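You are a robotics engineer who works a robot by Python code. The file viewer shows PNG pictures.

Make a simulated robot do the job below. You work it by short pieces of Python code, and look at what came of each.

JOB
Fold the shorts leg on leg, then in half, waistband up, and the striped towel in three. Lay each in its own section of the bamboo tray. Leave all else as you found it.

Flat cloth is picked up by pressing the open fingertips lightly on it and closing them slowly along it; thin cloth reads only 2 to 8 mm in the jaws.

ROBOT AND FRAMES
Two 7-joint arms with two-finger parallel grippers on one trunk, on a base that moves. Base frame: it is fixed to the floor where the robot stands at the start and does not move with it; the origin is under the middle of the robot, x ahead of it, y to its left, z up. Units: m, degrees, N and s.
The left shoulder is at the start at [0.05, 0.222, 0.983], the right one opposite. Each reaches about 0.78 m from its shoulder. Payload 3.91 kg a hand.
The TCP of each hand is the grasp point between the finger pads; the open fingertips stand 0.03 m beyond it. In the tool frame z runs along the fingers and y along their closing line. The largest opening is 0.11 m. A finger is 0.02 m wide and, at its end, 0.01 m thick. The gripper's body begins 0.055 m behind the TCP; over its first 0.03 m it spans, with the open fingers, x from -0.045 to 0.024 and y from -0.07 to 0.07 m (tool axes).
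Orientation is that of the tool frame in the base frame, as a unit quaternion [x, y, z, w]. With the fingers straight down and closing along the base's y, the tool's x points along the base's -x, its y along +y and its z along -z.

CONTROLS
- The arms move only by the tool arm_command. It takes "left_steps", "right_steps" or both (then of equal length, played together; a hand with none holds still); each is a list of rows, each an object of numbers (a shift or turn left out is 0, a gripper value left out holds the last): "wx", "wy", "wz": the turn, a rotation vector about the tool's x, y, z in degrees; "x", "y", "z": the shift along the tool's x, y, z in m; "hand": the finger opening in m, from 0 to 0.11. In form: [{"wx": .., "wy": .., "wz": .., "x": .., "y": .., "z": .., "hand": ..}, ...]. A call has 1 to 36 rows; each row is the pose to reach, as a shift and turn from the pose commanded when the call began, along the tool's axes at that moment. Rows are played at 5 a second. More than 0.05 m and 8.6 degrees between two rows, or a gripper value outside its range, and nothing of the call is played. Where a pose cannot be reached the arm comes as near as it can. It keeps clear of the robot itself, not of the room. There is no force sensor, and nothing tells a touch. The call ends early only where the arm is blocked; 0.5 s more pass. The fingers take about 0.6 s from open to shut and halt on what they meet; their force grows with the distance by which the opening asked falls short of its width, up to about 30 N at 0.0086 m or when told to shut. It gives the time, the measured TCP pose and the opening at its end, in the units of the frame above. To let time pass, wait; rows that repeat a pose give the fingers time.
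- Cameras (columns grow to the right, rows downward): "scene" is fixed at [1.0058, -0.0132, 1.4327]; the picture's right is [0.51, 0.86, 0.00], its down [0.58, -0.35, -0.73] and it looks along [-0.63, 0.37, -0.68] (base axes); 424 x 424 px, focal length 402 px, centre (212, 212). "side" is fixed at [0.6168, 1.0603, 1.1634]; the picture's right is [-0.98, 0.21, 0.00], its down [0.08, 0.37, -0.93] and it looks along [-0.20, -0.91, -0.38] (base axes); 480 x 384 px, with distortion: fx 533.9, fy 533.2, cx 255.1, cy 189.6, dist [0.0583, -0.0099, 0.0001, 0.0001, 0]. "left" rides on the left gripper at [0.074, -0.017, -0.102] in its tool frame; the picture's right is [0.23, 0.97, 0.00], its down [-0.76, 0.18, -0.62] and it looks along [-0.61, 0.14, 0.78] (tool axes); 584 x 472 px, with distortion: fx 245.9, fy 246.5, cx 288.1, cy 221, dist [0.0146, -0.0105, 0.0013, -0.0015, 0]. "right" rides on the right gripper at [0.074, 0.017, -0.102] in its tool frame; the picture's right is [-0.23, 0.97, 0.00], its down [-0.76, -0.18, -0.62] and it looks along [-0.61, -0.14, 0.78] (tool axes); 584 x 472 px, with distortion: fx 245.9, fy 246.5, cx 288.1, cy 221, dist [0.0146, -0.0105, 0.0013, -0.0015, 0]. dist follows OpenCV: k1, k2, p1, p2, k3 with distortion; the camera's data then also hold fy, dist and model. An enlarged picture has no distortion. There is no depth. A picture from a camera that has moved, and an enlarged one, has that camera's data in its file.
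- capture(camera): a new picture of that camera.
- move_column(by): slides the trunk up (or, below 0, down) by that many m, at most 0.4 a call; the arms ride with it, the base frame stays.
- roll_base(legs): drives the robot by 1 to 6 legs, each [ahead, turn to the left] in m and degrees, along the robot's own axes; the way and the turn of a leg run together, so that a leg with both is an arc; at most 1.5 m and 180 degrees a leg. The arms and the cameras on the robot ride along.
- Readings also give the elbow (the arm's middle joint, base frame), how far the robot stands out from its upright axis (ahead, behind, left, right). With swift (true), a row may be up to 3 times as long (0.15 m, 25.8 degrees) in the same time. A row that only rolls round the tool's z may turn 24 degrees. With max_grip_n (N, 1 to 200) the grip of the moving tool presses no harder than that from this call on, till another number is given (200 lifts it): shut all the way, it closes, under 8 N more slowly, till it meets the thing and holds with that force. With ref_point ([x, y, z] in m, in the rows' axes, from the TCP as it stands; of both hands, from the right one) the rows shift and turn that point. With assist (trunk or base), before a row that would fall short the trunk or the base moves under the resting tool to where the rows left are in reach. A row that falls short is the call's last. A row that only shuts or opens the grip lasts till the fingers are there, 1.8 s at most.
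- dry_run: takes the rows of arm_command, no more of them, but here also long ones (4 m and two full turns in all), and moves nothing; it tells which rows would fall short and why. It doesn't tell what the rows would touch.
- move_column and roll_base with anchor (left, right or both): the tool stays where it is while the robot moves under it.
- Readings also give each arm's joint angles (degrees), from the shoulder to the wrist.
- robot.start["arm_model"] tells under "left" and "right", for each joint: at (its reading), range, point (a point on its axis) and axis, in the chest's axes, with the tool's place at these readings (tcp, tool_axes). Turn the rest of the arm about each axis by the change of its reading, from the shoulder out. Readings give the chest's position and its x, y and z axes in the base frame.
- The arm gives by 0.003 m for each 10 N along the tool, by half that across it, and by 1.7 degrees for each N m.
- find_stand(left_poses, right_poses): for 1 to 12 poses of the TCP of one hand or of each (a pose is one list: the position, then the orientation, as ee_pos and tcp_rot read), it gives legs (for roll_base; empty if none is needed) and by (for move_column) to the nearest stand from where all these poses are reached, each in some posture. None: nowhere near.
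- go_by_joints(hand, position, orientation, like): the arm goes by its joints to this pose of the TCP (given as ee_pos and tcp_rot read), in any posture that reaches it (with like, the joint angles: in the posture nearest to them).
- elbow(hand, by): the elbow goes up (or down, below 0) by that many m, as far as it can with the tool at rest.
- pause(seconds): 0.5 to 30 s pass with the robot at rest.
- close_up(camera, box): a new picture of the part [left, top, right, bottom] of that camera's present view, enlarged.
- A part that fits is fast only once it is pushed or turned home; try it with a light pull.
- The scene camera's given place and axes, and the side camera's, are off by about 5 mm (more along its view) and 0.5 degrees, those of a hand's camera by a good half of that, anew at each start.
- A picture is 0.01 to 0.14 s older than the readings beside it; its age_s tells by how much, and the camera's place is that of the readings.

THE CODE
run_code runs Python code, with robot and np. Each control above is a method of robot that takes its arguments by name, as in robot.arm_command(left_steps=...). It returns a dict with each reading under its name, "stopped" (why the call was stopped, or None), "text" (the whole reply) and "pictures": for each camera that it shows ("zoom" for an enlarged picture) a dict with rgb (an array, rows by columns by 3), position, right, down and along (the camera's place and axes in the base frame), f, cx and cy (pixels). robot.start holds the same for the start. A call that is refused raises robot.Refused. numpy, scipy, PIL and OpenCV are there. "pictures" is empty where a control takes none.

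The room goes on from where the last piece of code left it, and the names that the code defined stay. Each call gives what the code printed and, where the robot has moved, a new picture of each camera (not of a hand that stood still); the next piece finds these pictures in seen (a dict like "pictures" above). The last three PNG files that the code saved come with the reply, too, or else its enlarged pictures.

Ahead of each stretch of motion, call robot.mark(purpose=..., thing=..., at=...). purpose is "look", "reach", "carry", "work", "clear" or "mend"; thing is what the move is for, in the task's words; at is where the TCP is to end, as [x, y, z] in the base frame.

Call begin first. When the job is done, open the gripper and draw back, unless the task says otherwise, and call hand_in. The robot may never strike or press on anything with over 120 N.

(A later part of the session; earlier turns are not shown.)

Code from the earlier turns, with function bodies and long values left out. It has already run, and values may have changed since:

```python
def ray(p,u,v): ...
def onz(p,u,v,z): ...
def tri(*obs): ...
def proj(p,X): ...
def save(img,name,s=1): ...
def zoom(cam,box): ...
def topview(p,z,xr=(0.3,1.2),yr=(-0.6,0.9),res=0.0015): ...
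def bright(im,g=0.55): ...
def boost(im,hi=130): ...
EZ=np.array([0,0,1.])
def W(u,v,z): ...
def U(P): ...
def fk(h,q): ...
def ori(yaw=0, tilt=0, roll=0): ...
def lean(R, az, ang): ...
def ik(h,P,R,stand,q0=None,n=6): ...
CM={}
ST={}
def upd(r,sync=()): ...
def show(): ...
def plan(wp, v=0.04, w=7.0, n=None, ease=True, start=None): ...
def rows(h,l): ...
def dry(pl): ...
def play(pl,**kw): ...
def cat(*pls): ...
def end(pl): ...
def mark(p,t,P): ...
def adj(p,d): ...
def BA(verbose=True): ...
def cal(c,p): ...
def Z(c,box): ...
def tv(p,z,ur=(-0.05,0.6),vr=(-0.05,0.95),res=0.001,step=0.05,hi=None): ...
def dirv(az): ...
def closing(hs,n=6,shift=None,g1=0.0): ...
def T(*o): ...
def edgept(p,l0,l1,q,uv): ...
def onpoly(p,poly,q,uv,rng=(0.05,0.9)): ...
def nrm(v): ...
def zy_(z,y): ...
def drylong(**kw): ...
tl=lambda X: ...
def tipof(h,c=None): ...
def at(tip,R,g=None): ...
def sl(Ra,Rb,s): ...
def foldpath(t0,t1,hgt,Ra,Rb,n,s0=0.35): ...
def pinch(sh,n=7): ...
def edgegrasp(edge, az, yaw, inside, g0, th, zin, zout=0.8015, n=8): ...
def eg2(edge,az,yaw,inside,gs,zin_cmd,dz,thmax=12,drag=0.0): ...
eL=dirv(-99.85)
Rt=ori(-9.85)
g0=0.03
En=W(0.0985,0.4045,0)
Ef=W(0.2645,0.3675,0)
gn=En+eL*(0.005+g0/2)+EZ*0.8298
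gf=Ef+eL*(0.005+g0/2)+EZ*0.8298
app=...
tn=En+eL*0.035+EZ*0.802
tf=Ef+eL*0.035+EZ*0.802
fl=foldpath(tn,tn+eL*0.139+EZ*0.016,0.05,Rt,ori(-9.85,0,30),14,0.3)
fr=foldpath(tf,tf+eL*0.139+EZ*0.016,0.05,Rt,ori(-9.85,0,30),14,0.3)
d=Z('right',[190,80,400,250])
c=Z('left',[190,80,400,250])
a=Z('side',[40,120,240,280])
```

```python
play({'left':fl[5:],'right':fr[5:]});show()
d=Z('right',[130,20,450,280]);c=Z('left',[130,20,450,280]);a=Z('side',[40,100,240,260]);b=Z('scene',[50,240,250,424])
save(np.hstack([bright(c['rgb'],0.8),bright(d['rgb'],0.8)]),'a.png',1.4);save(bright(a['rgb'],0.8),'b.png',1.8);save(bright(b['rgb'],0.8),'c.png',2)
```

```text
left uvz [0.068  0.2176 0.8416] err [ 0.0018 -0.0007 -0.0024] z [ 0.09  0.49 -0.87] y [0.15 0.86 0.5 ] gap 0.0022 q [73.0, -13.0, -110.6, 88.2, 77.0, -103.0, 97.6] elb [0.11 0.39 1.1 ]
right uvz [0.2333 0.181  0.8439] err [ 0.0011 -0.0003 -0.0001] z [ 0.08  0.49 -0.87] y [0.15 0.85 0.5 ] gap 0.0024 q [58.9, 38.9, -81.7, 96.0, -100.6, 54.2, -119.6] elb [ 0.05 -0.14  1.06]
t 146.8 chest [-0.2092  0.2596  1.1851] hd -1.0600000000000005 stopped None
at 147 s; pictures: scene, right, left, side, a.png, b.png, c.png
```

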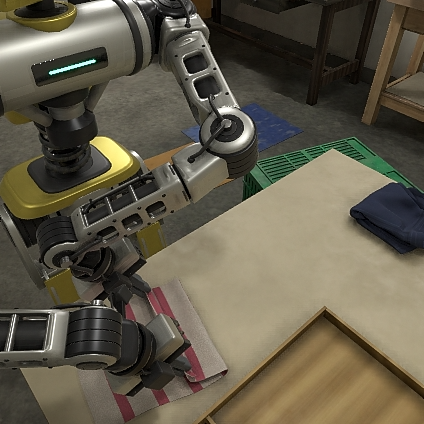

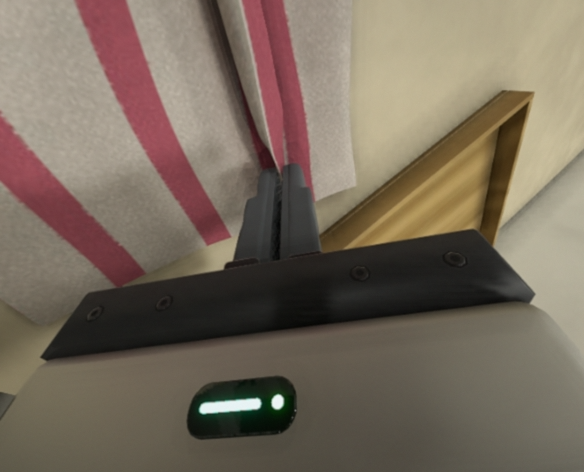

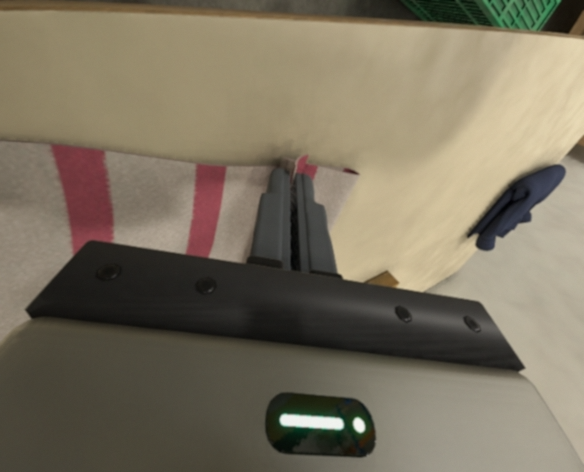

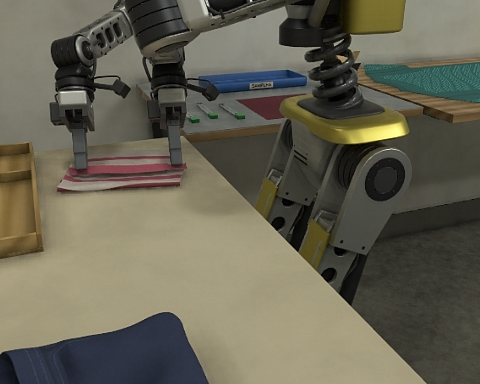

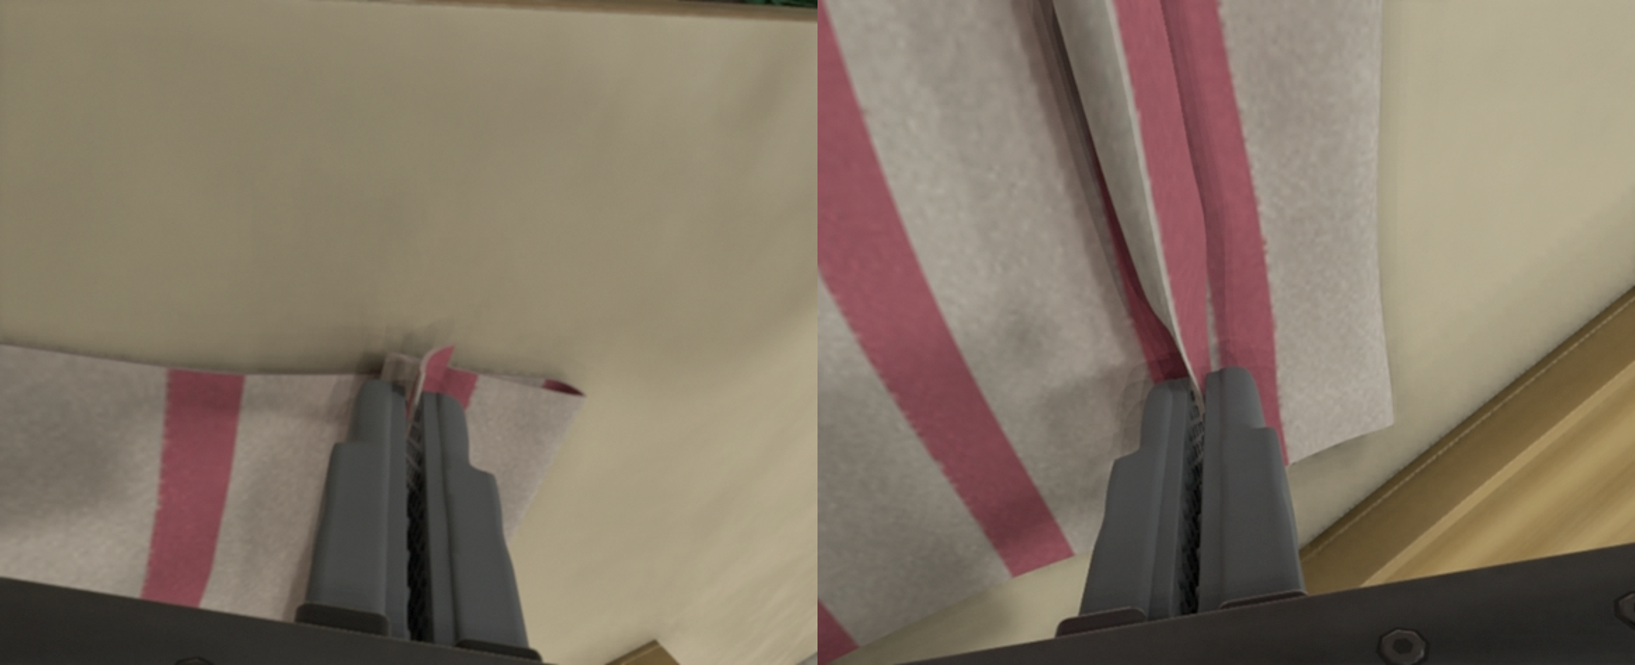

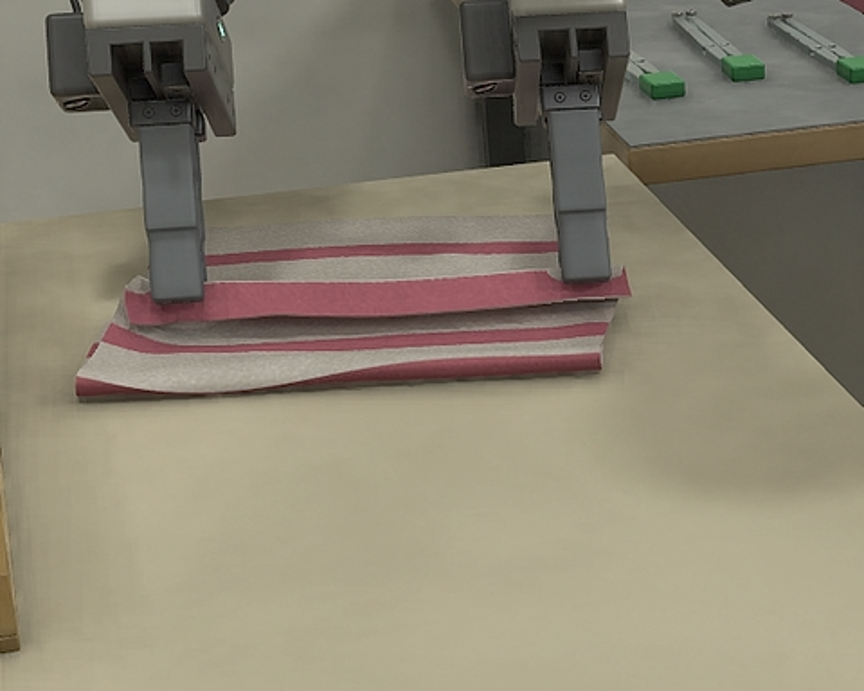

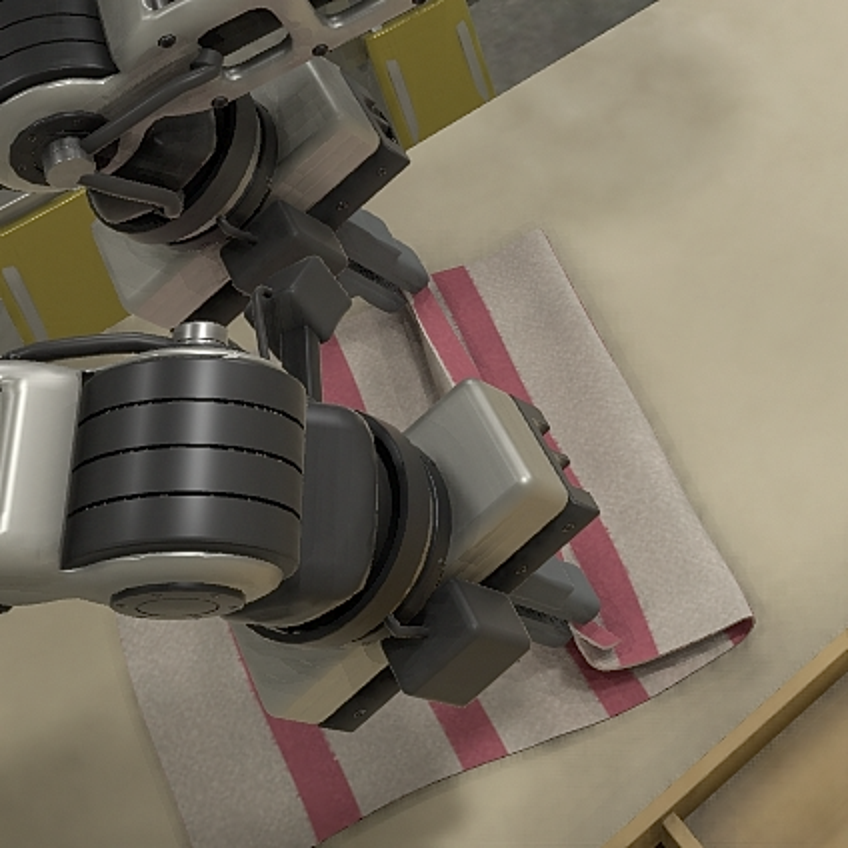

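```python
def release(e,ends,fw=0.008,up=0.008,g=0.03):
    p0={};p1={}
    for h in ends:
        P,R,_=CM[h];P1=P+e*fw+EZ*up
        p0[h]=[[P+(P1-P)*0.5,R,0],[P1,R,0],[P1-R[:,2]*0.002+EZ*0.002,R,0.016],[P1-R[:,2]*0.012+EZ*0.004,R,g]]
    st=end(p0)
    p1=plan({h:[(st[h][0]-st[h][1][:,2]*0.035,st[h][1],g),ends[h]] for h in ends},v=0.03,w=7,start=st)
    return cat(p0,p1)
eR=-eL
En2=W(0.0445,0.0845,0);Ef2=W(0.2095,0.0485,0)
gn2=En2+eR*(0.005+g0/2)+EZ*0.8298;gf2=Ef2+eR*(0.005+g0/2)+EZ*0.8298
pl=release(eL,{'left':(gn2+EZ*0.07+eR*0.02,Rt,g0),'right':(gf2+EZ*0.07+eR*0.02,Rt,g0)})
r=dry(pl)
if 'every row' in r['text']:
    mark('clear','striped towel',pl['left'][-1][0]);play(pl);show()
    a=Z('side',[40,100,240,260]);b=Z('scene',[50,240,250,424]);d=Z('right',[200,0,584,310])
    save(bright(d['rgb'],0.8),'a.png',1.6);save(bright(a['rgb'],0.8),'b.png',1.8);save(bright(b['rgb'],0.8),'c.png',2)
```

```text
11 rows: every row is in reach
left uvz [0.0502 0.1229 0.9006] err [-0.0012 -0.001   0.0008] z [ 0.  0. -1.] y [0.17 0.99 0.  ] gap 0.0305 q [75.1, -10.7, -97.0, 95.3, 74.9, -87.5, 98.3] elb [0.12 0.4  1.11]
right uvz [0.2177 0.088  0.8983] err [ 0.0013  0.0001 -0.0015] z [ 0.  0. -1.] y [0.17 0.99 0.  ] gap 0.0298 q [73.3, 42.3, -86.8, 103.3, -103.8, 84.7, -109.9] elb [ 0.06 -0.15  1.12]
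t 149.4 chest [-0.2092  0.2595  1.1853] hd -1.0600000000000005 stopped None
at 149 s; pictures: scene, right, left, side, a.png, b.png, c.png
```

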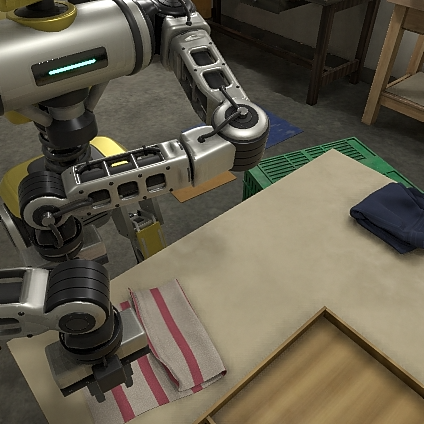

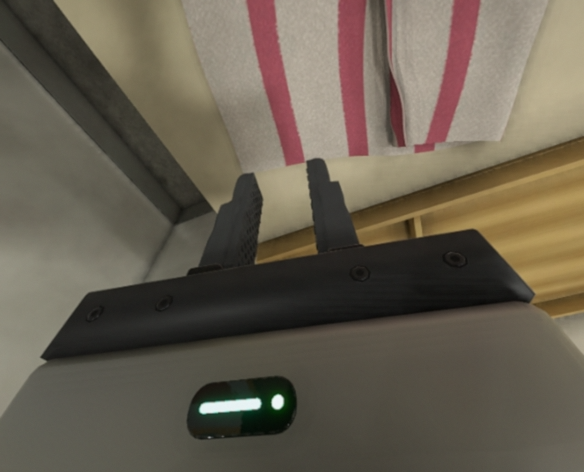

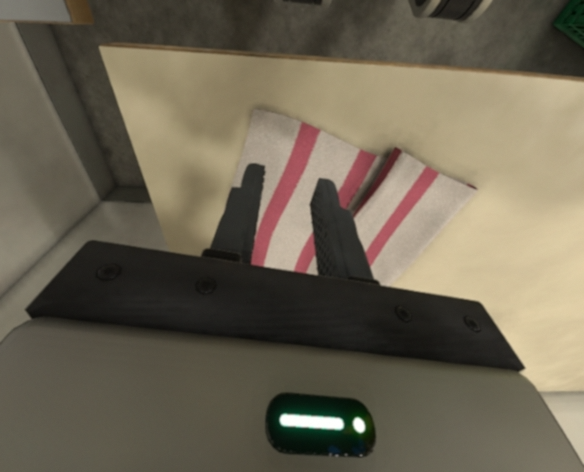

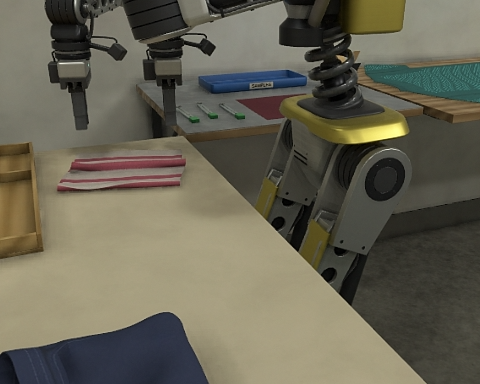

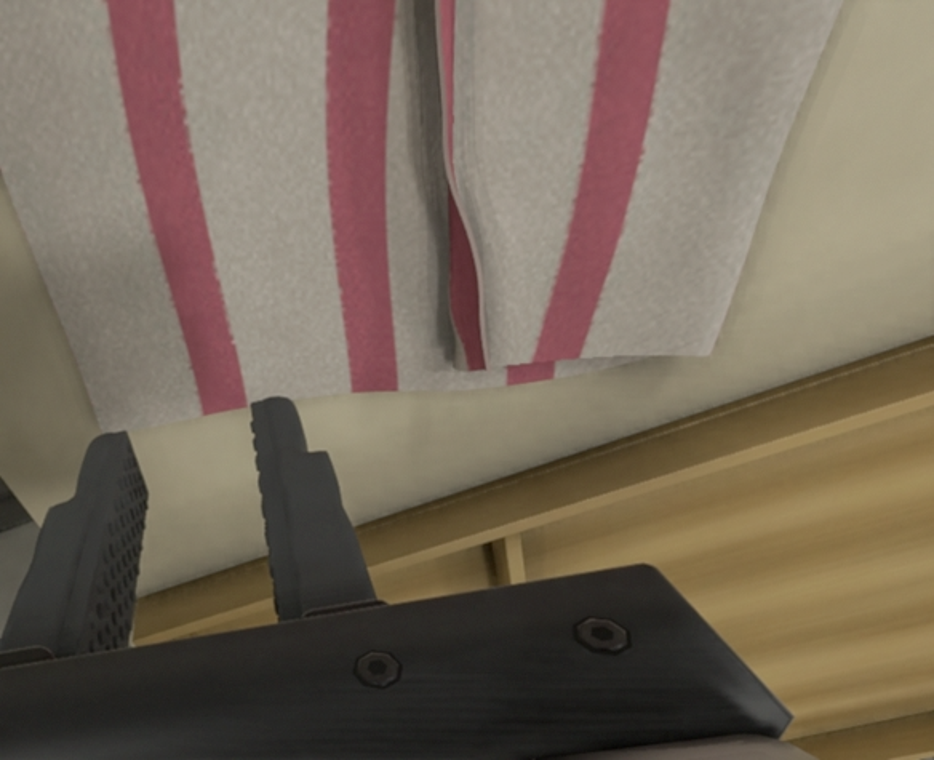

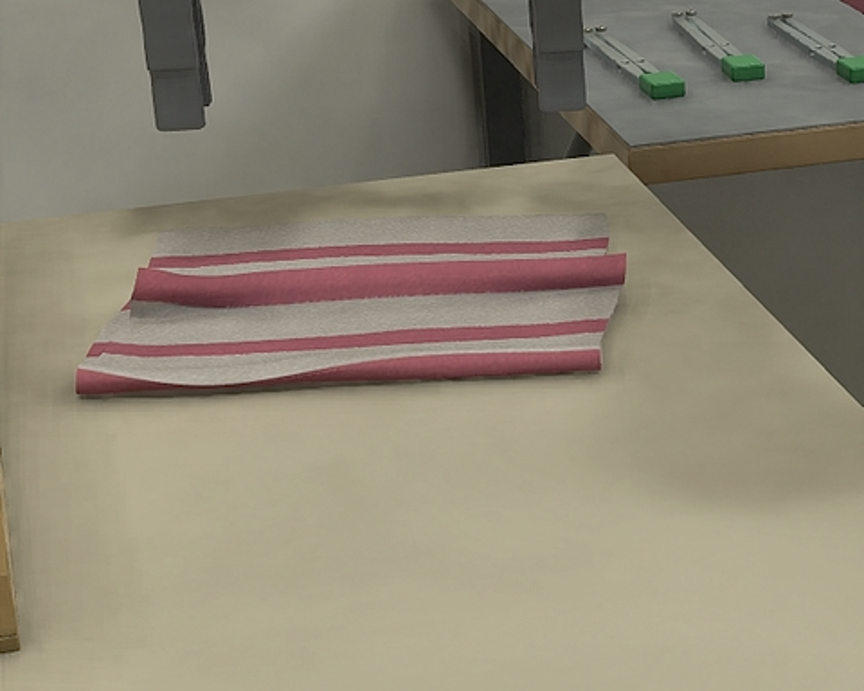

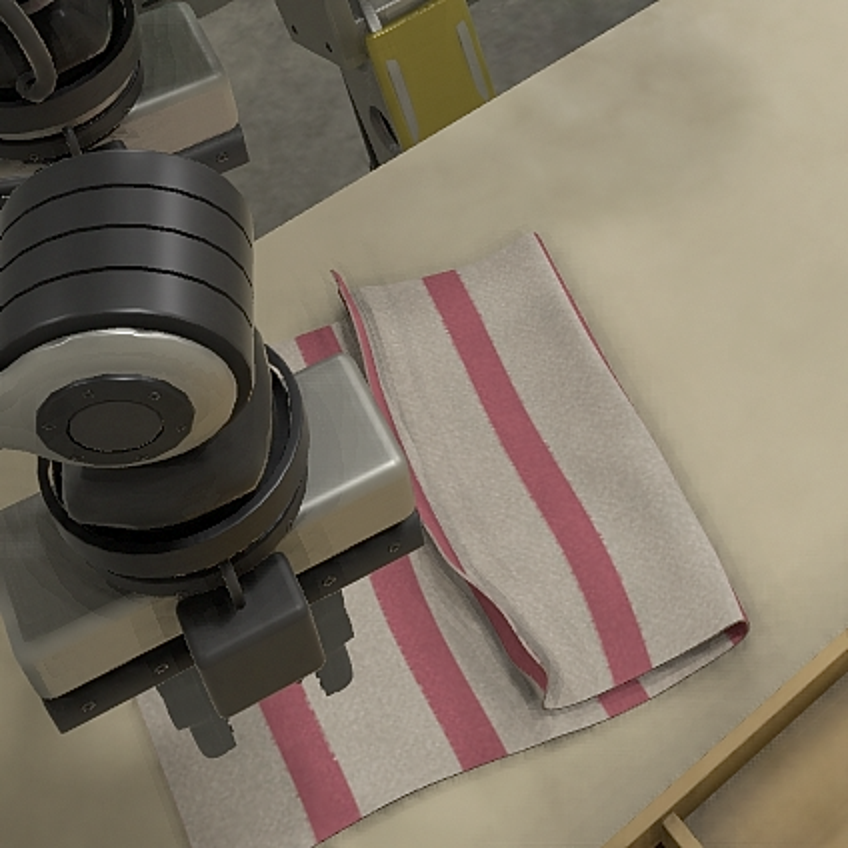

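```python
c=Z('left',[350,120,500,241]);b2=Z('scene',[160,360,220,420]);b3=Z('scene',[110,270,170,330]);a2=Z('side',[55,140,115,188]);a3=Z('side',[140,140,200,188])
save(bright(c['rgb'],0.8),'a.png',1.5);save(np.hstack([bright(b2['rgb'],0.8),bright(b3['rgb'],0.8)]),'b.png',1.6);save(np.hstack([bright(a2['rgb'],0.8),bright(a3['rgb'],0.8)]),'c.png',1.5)
print('near top');T((b,332/2,271/2),(a,626/1.8,254/1.8),(cal('left',seen['left']),397,148))
print('far top');T((a,137/1.8,268/1.8),(d,486/1.6,368/1.6))
```

```text
near top
[0.0435 0.2079 0.8189] [0.0022, 0.0007, 0.0022]
far top
[0.2473 0.1714 0.8268] [0.002, 0.002]
at 149 s; pictures: a.png, b.png, c.png
```

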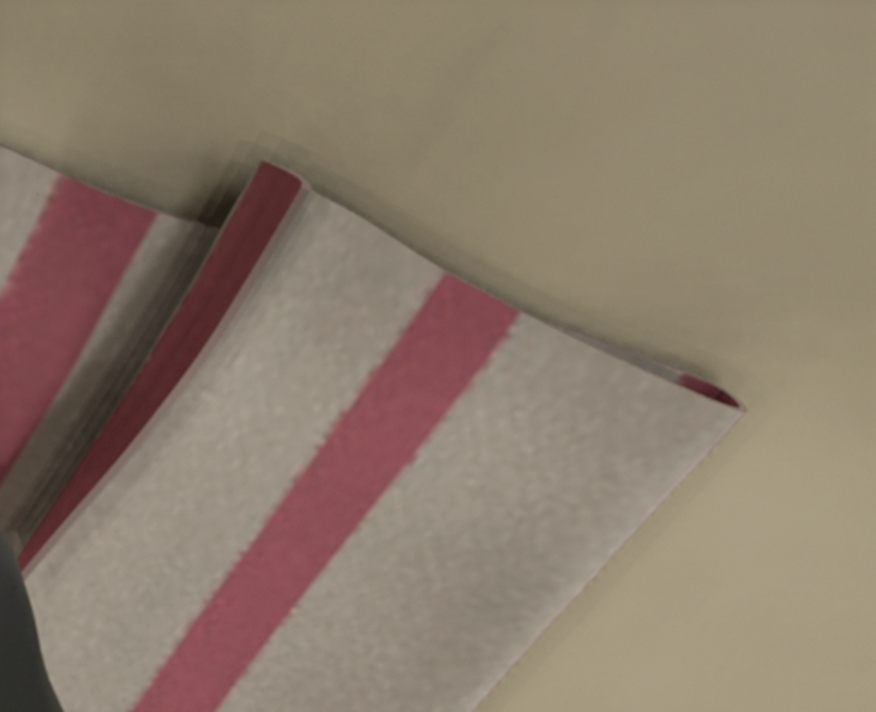

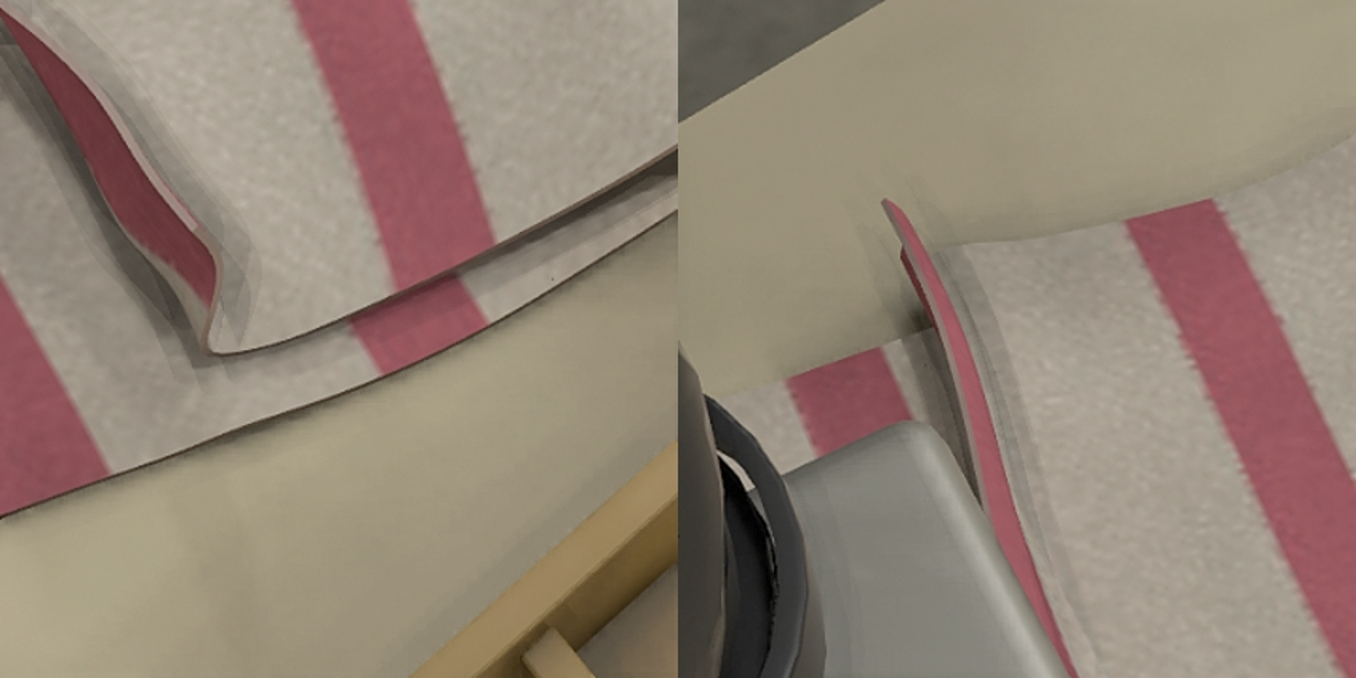

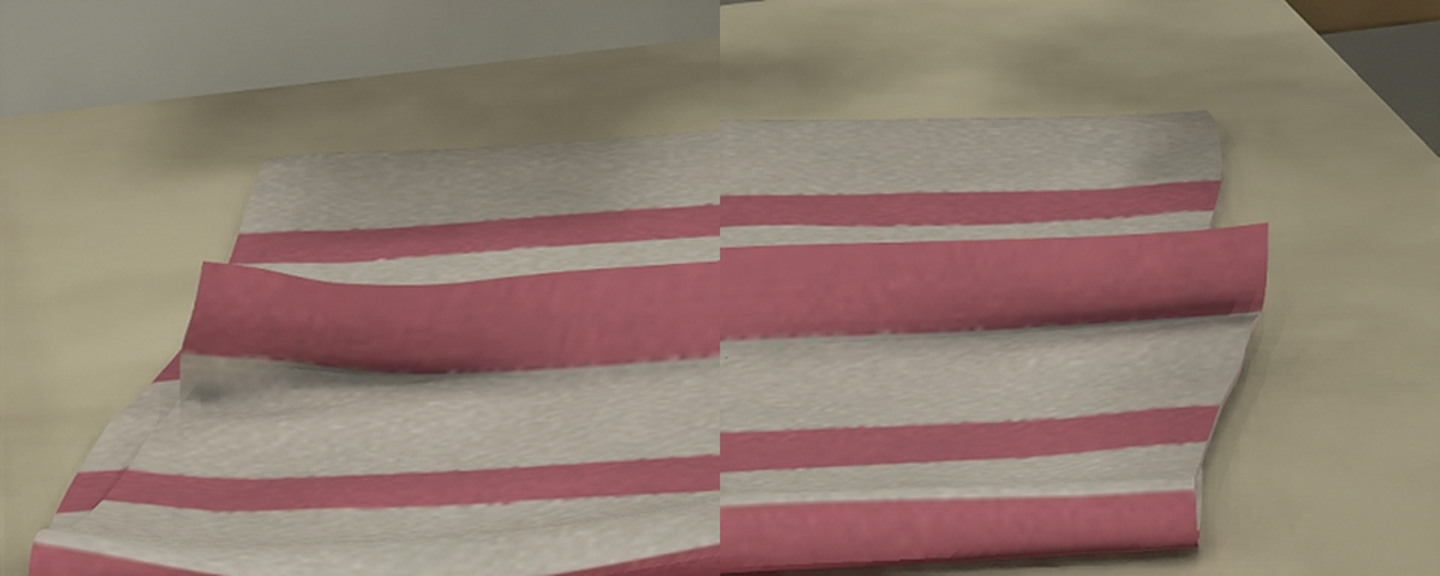

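```python
Ln=W(0.064,0.205,0);Lf=W(0.230,0.176,0)
def stroke(Lp,e,R,zs,g,fin):
    return [at(Lp-e*0.025+EZ*0.845,R,g),at(Lp-e*0.036+EZ*(zs+0.006),R,g),at(Lp-e*0.022+EZ*zs,R,g),at(Lp+e*0.032+EZ*zs,R,g),at(Lp+e*0.05+EZ*0.828,R,g),fin]
pl=plan({'left':stroke(Ln,eL,Rt,0.8062,g0,(gn2+EZ*0.04,Rt,g0)),'right':stroke(Lf,eL,Rt,0.8062,g0,(gf2+EZ*0.04,Rt,g0))},v=0.018)
r=dry(pl)
if 'every row' in r['text']:
    mark('work','striped towel',Ln+eL*0.032+EZ*0.836);play(pl);show()
    a=Z('side',[40,120,220,264]);b=Z('scene',[50,240,250,424]);d=Z('right',[200,0,584,310])
    save(bright(d['rgb'],0.8),'a.png',1.4);save(bright(a['rgb'],0.8),'b.png',1.8);save(bright(b['rgb'],0.8),'c.png',2)
```

```text
21 rows: every row is in reach
left uvz [0.0475 0.1049 0.8692] err [-0.0005  0.0007 -0.0006] z [ 0.  0. -1.] y [0.17 0.98 0.  ] gap 0.0305 q [70.2, -14.4, -98.8, 88.6, 70.8, -86.3, 96.2] elb [0.11 0.38 1.09]
right uvz [0.2144 0.0674 0.8694] err [ 0.0015 -0.0008 -0.0004] z [ 0.  0. -1.] y [0.17 0.99 0.  ] gap 0.0298 q [70.8, 45.1, -89.0, 102.6, -105.9, 80.5, -112.5] elb [ 0.05 -0.16  1.11]
t 154.0 chest [-0.2091  0.2598  1.185 ] hd -1.0600000000000005 stopped None
at 154 s; pictures: scene, right, left, side, a.png, b.png, c.png
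```

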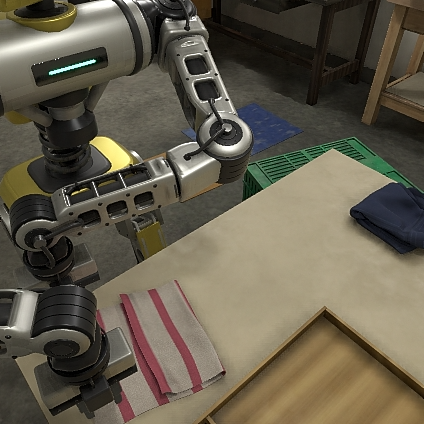

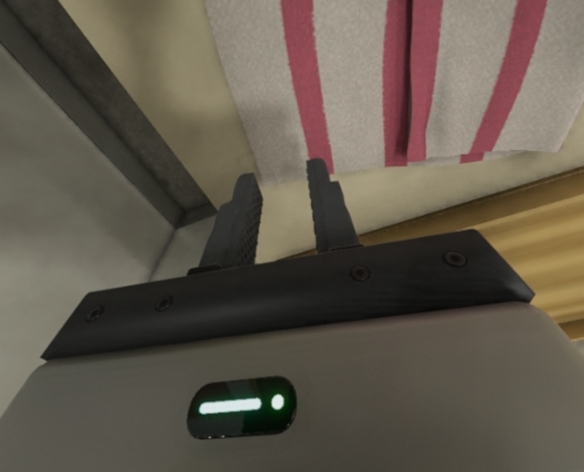

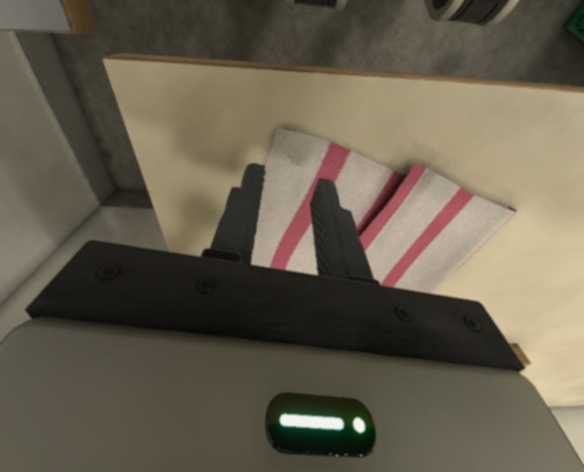

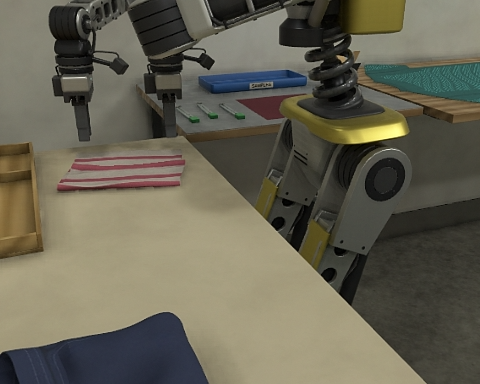

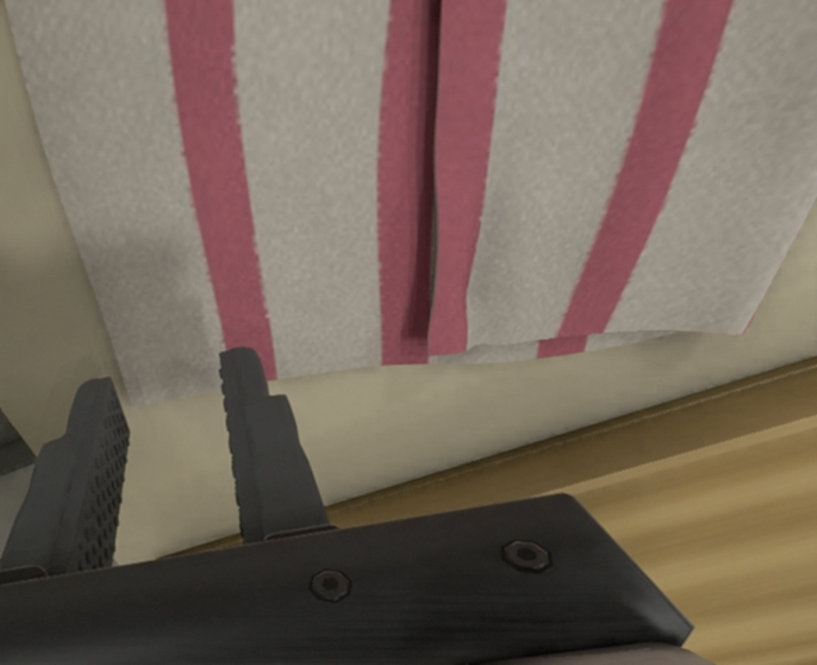

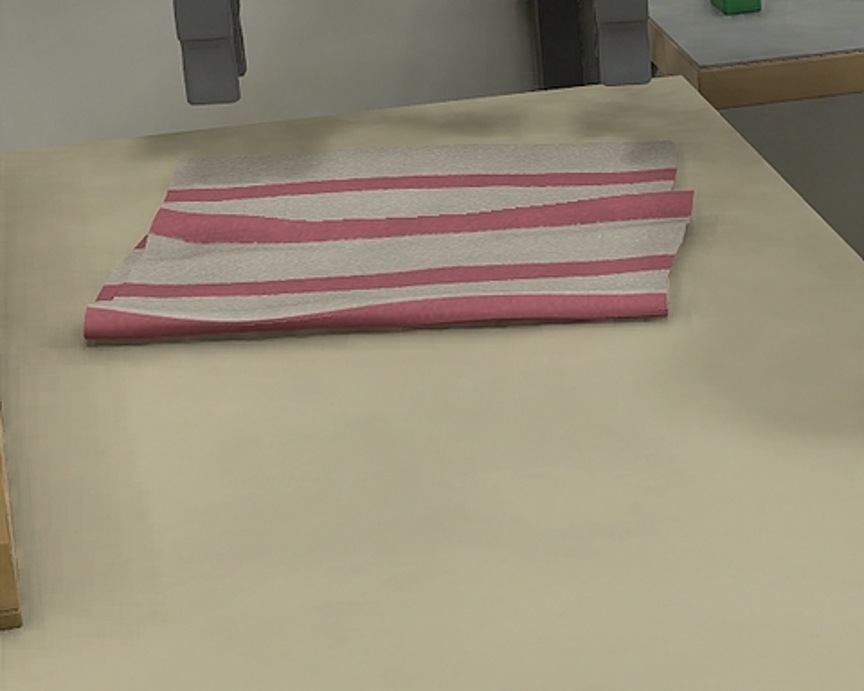

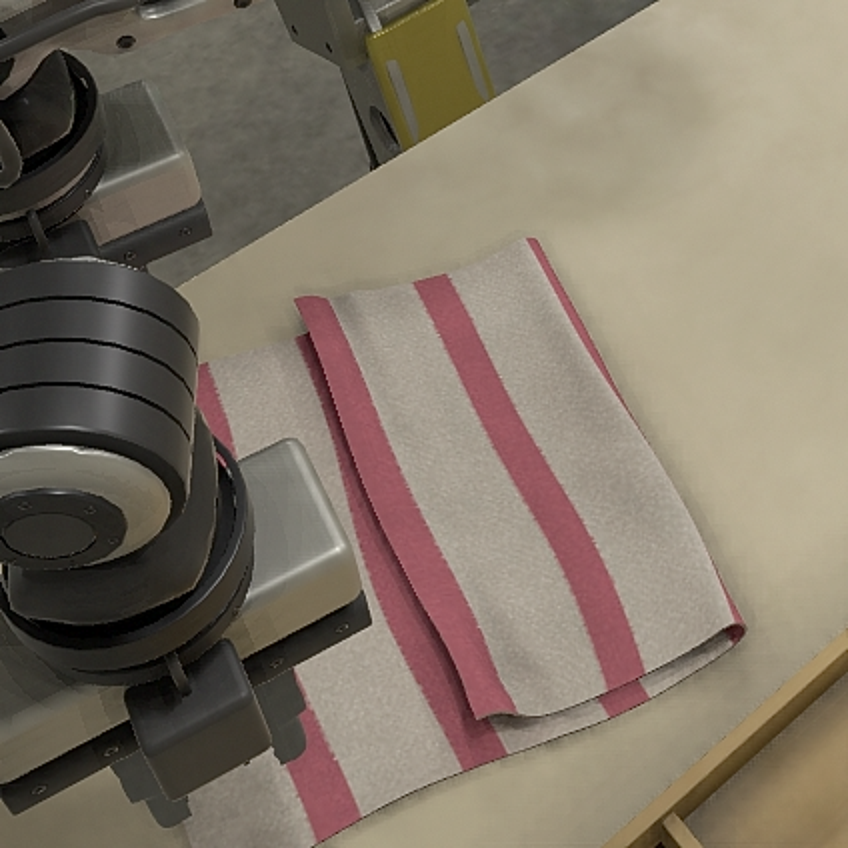

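```python
ll=cal('left',seen['left']);rr=cal('right',seen['right'])
O=W(0.0228,0.089,0);eW=dirv(-11)
def sw(P): P=P-O;return np.array([P@eR,P@eW,P[2]]).round(4)
print('fold near',sw(tri((b,535/2,239/2),(a,668/1.8,300/1.8),(ll,515,209))[0]))
print('fold far',sw(tri((b,745/2,630/2),(a,85/1.8,322/1.8))[0]))
print('lip near',sw(tri((b,294/2,297/2),(a,694/1.8,191/1.8),(ll,415,164))[0]))
print('lip far',sw(tri((b,477/2,720/2),(a,160/1.8,208/1.8),(d,428/1.4,356/1.4))[0]))
print('t3',sw(onz(ll,277,128,0.802)),'t4',sw(onz(d,128/1.4,404/1.4,0.802)))
print(sw(En2),sw(Ef2))
save(np.hstack([tv(p,0.804,(-0.02,0.32),(0.0,0.34),0.0006,0.02) for p in(ll,rr,b)]),'a.png')
```

```text
fold near [0.2109 0.016  0.8063]
fold far [0.1966 0.2235 0.8099]
lip near [ 0.1037 -0.0018  0.8124]
lip far [0.0933 0.2076 0.8156]
t3 [0.0055 0.0026 0.802 ] t4 [-0.0126  0.211   0.802 ]
[-0.0007  0.0222  0.    ] [-0.008  0.191  0.   ]
at 154 s; pictures: a.png
```

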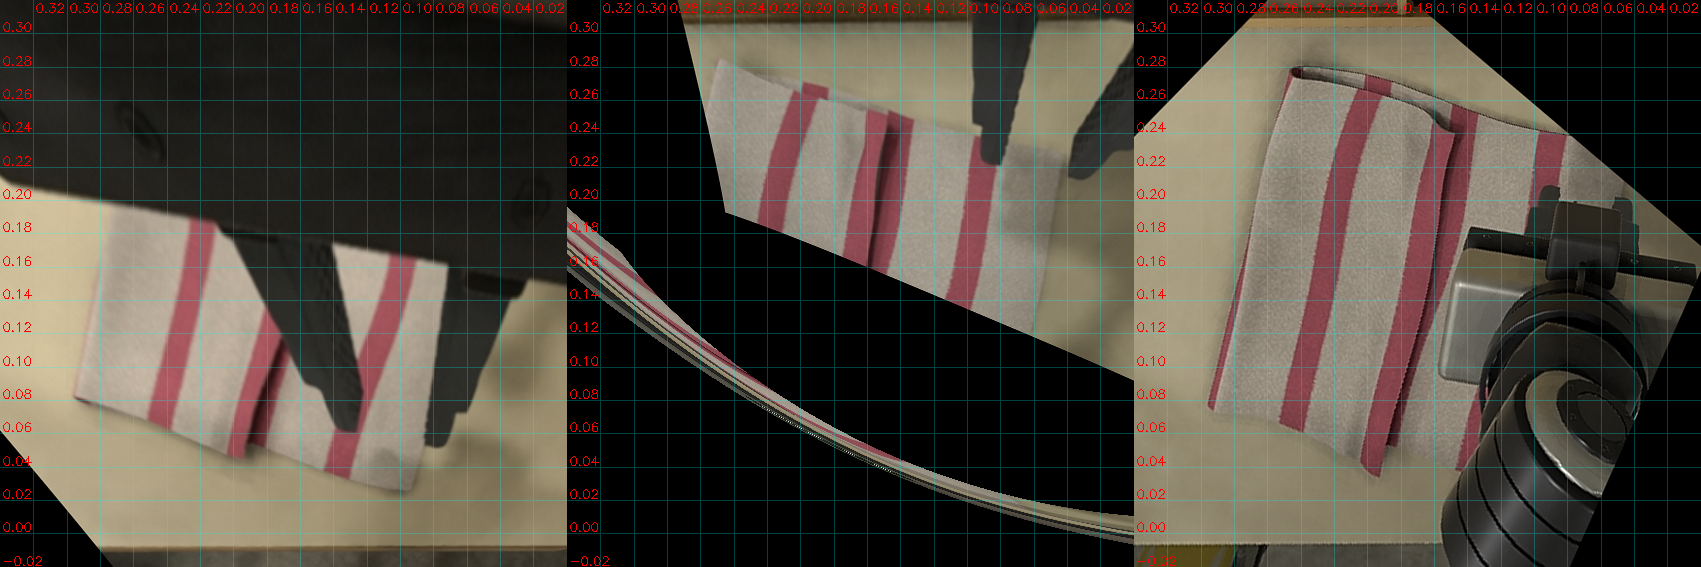

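```python
gn2=gn2+eR*0.002
pl=plan({'left':[(gn2,Rt,g0)],'right':[(gf2,Rt,g0)]},v=0.014)
mark('reach','striped towel',gn2);play(pl);show()
d=Z('right',[190,100,400,260]);c=Z('left',[190,100,400,260])
save(np.hstack([bright(c['rgb'],0.8),bright(d['rgb'],0.8)]),'a.png',1.3)
tn=En2+eR*0.037+EZ*0.802;tf=Ef2+eR*0.035+EZ*0.802
Rb=ori(-9.85,0,-12)
fl=foldpath(tn,tn+eR*0.122+EZ*0.022,0.042,Rt,Rb,13,0.3);fr=foldpath(tf,tf+eR*0.122+EZ*0.022,0.042,Rt,Rb,13,0.3)
drylong(left=fl,right=fr)
```

```text
left uvz [0.0483 0.1055 0.8317] err [ 0.     -0.0006  0.0019] z [ 0.01  0.   -1.  ] y [0.17 0.98 0.  ] gap 0.0305 q [67.3, -14.5, -103.2, 85.2, 68.2, -81.6, 95.0] elb [0.1  0.39 1.07]
right uvz [0.214  0.068  0.8309] err [ 0.0011 -0.0002  0.0011] z [ 0.  0. -1.] y [0.17 0.99 0.  ] gap 0.0298 q [67.1, 43.3, -90.8, 98.7, -109.2, 76.3, -113.4] elb [ 0.05 -0.16  1.1 ]
t 155.2 chest [-0.2094  0.2611  1.1852] hd -1.0600000000000005 stopped None
every row is in reach
at 155 s; pictures: scene, right, left, side, a.png
```

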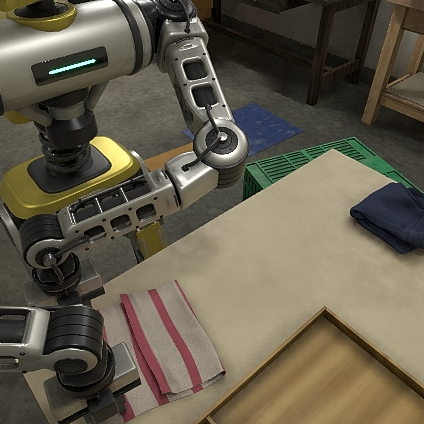

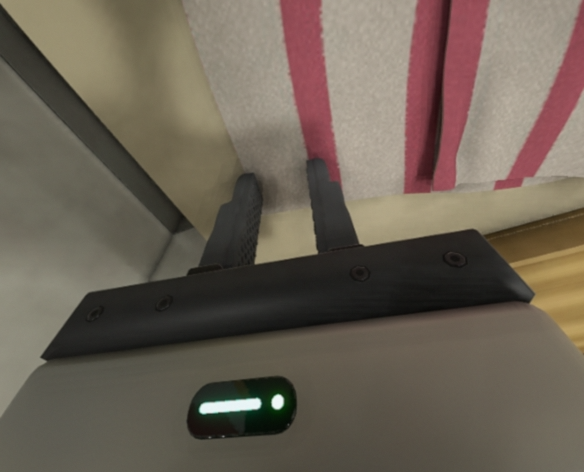

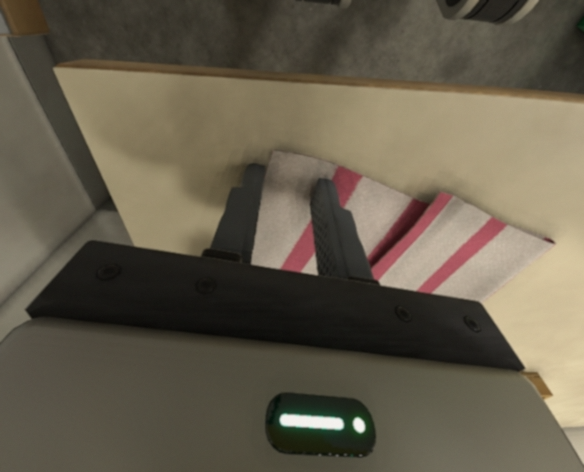

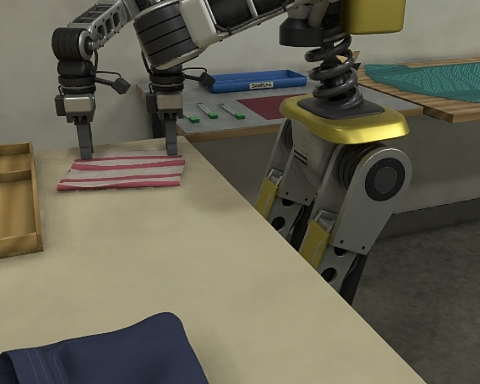

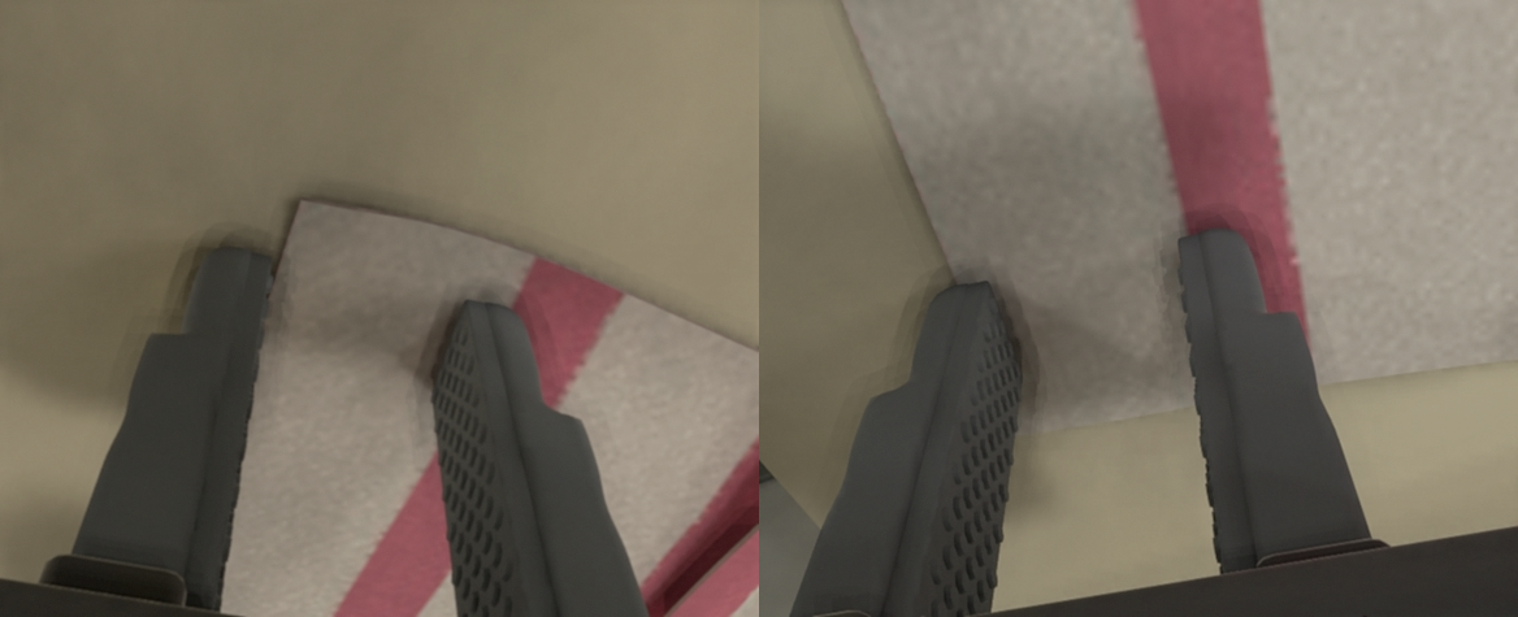

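```python
mark('work','striped towel',fl[-1][0])
play(pinch({'left':eR*0.013-EZ*0.0003,'right':eR*0.013-EZ*0.0008},6));show()
if all(ST[h+'_finger_gap']>0.0015 for h in('left','right')):
    play({'left':fl[:4],'right':fr[:4]});print(ST['left_finger_gap'],ST['right_finger_gap'])
d=Z('right',[190,80,400,250]);c=Z('left',[190,80,400,250]);a=Z('side',[40,100,220,244])
save(np.hstack([bright(c['rgb'],0.8),bright(d['rgb'],0.8)]),'a.png',1.3);save(bright(a['rgb'],0.8),'b.png',1.8)
```

```text
left uvz [0.0508 0.1173 0.831 ] err [ 0.0003 -0.0017  0.0015] z [ 0.   -0.01 -1.  ] y [ 0.17  0.99 -0.01] gap 0.0025 q [67.5, -11.8, -103.1, 88.2, 67.8, -81.2, 95.2] elb [0.11 0.4  1.07]
right uvz [0.2167 0.0809 0.8318] err [ 0.0015 -0.0001  0.0028] z [ 0. -0. -1.] y [0.17 0.99 0.  ] gap 0.0022 q [67.3, 41.0, -90.9, 97.8, -109.6, 77.1, -111.9] elb [ 0.05 -0.15  1.09]
t 156.9 chest [-0.2095  0.261   1.185 ] hd -1.0600000000000005 stopped None
0.0025 0.0023
at 158 s; pictures: scene, right, left, side, a.png, b.png
```

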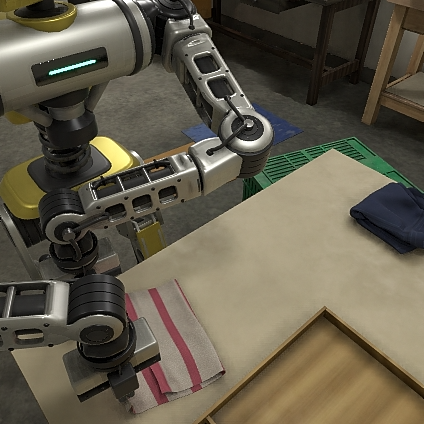

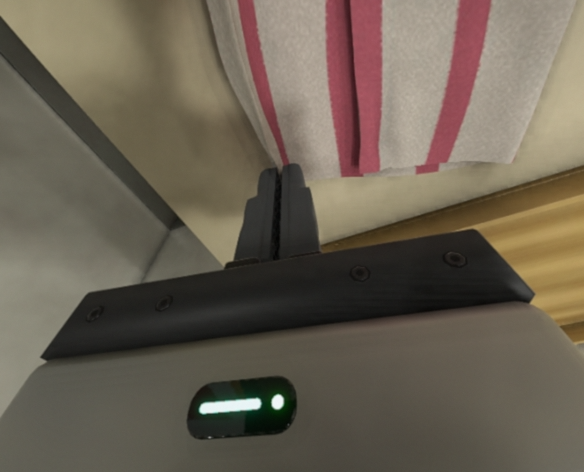

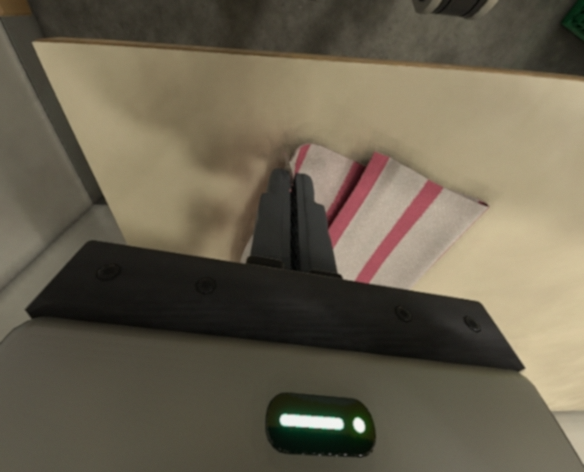

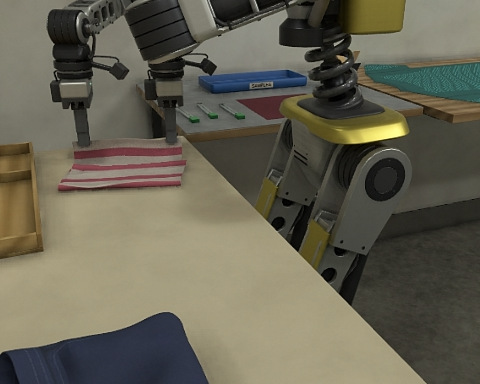

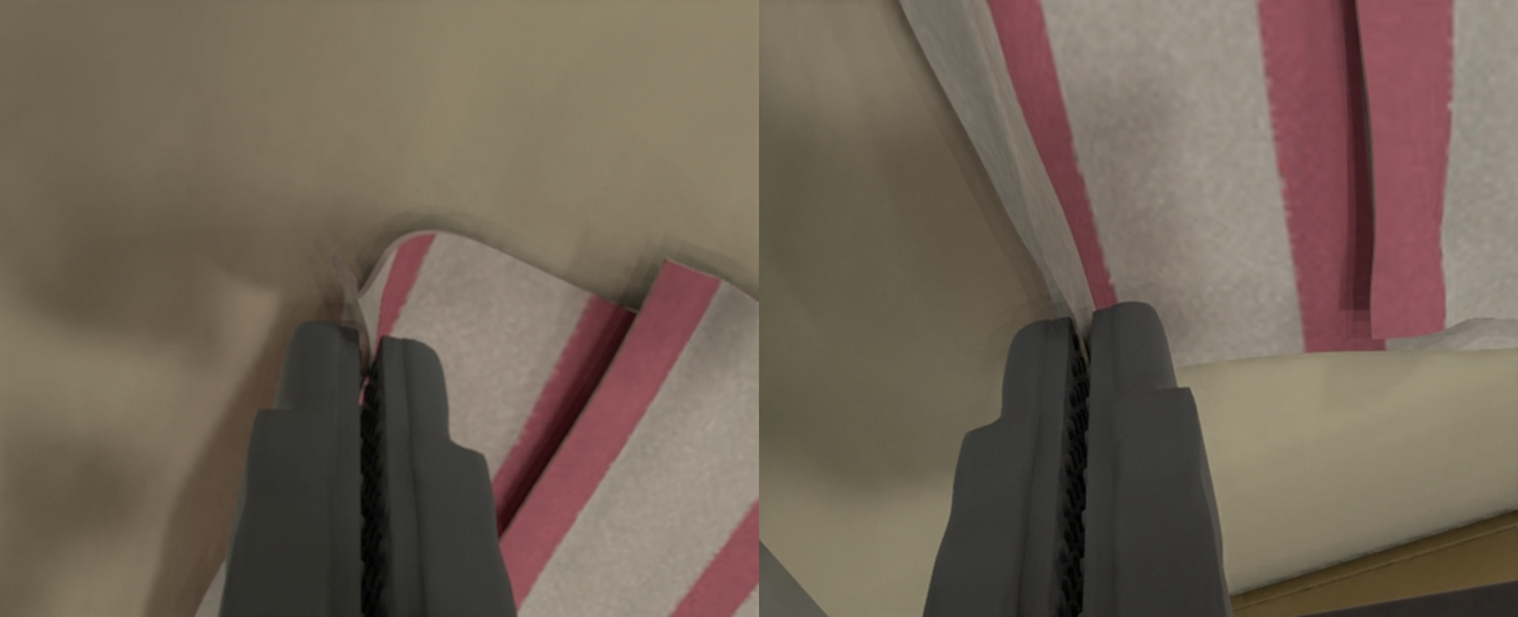

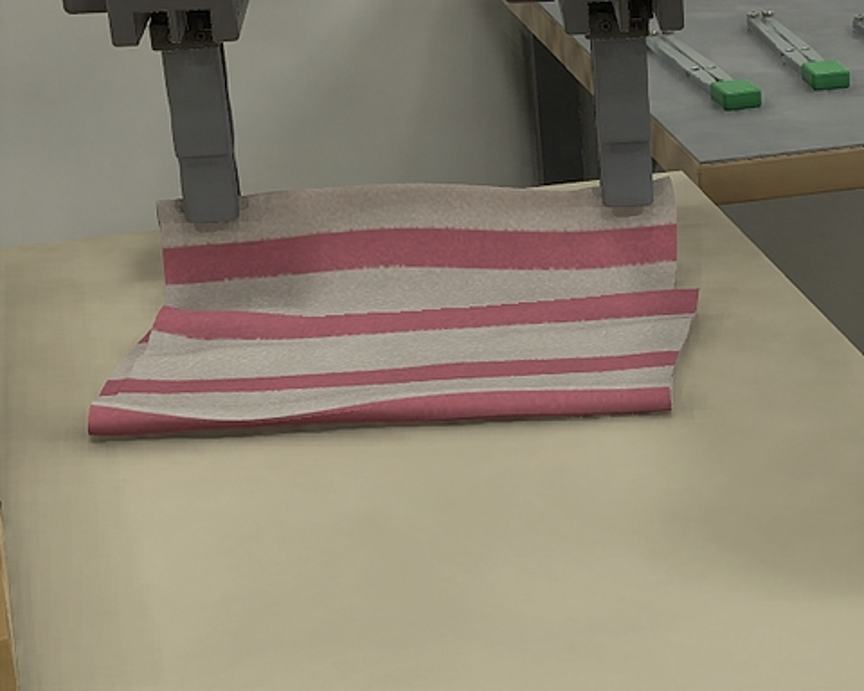

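```python
play({'left':fl[4:],'right':fr[4:]});show()
d=Z('right',[130,20,450,280]);c=Z('left',[130,60,450,280]);a=Z('side',[40,100,220,244]);b=Z('scene',[80,250,250,424])
save(np.hstack([bright(c['rgb'],0.8),bright(d['rgb'],0.8)]),'a.png',1.4);save(bright(a['rgb'],0.8),'b.png',1.8);save(bright(b['rgb'],0.8),'c.png',2)
print(sw(tipof('left')),sw(tipof('right')))
```

```text
left uvz [0.0733 0.2476 0.8525] err [ 0.0006  0.0003 -0.0008] z [-0.03 -0.21 -0.98] y [ 0.17  0.96 -0.21] gap 0.0025 q [68.5, 22.0, -99.9, 117.3, 63.9, -71.8, 89.5] elb [0.11 0.57 1.08]
right uvz [0.2388 0.2096 0.8535] err [0.0014 0.0002 0.0002] z [-0.04 -0.2  -0.98] y [ 0.17  0.96 -0.2 ] gap 0.0023 q [72.8, 11.1, -93.6, 77.5, -107.7, 91.3, -102.5] elb [ 0.12 -0.    1.1 ]
t 160.8 chest [-0.2092  0.2605  1.1845] hd -1.0600000000000005 stopped None
[0.1583 0.019  0.824 ] [0.149  0.1878 0.824 ]
at 161 s; pictures: scene, right, left, side, a.png, b.png, c.png
```

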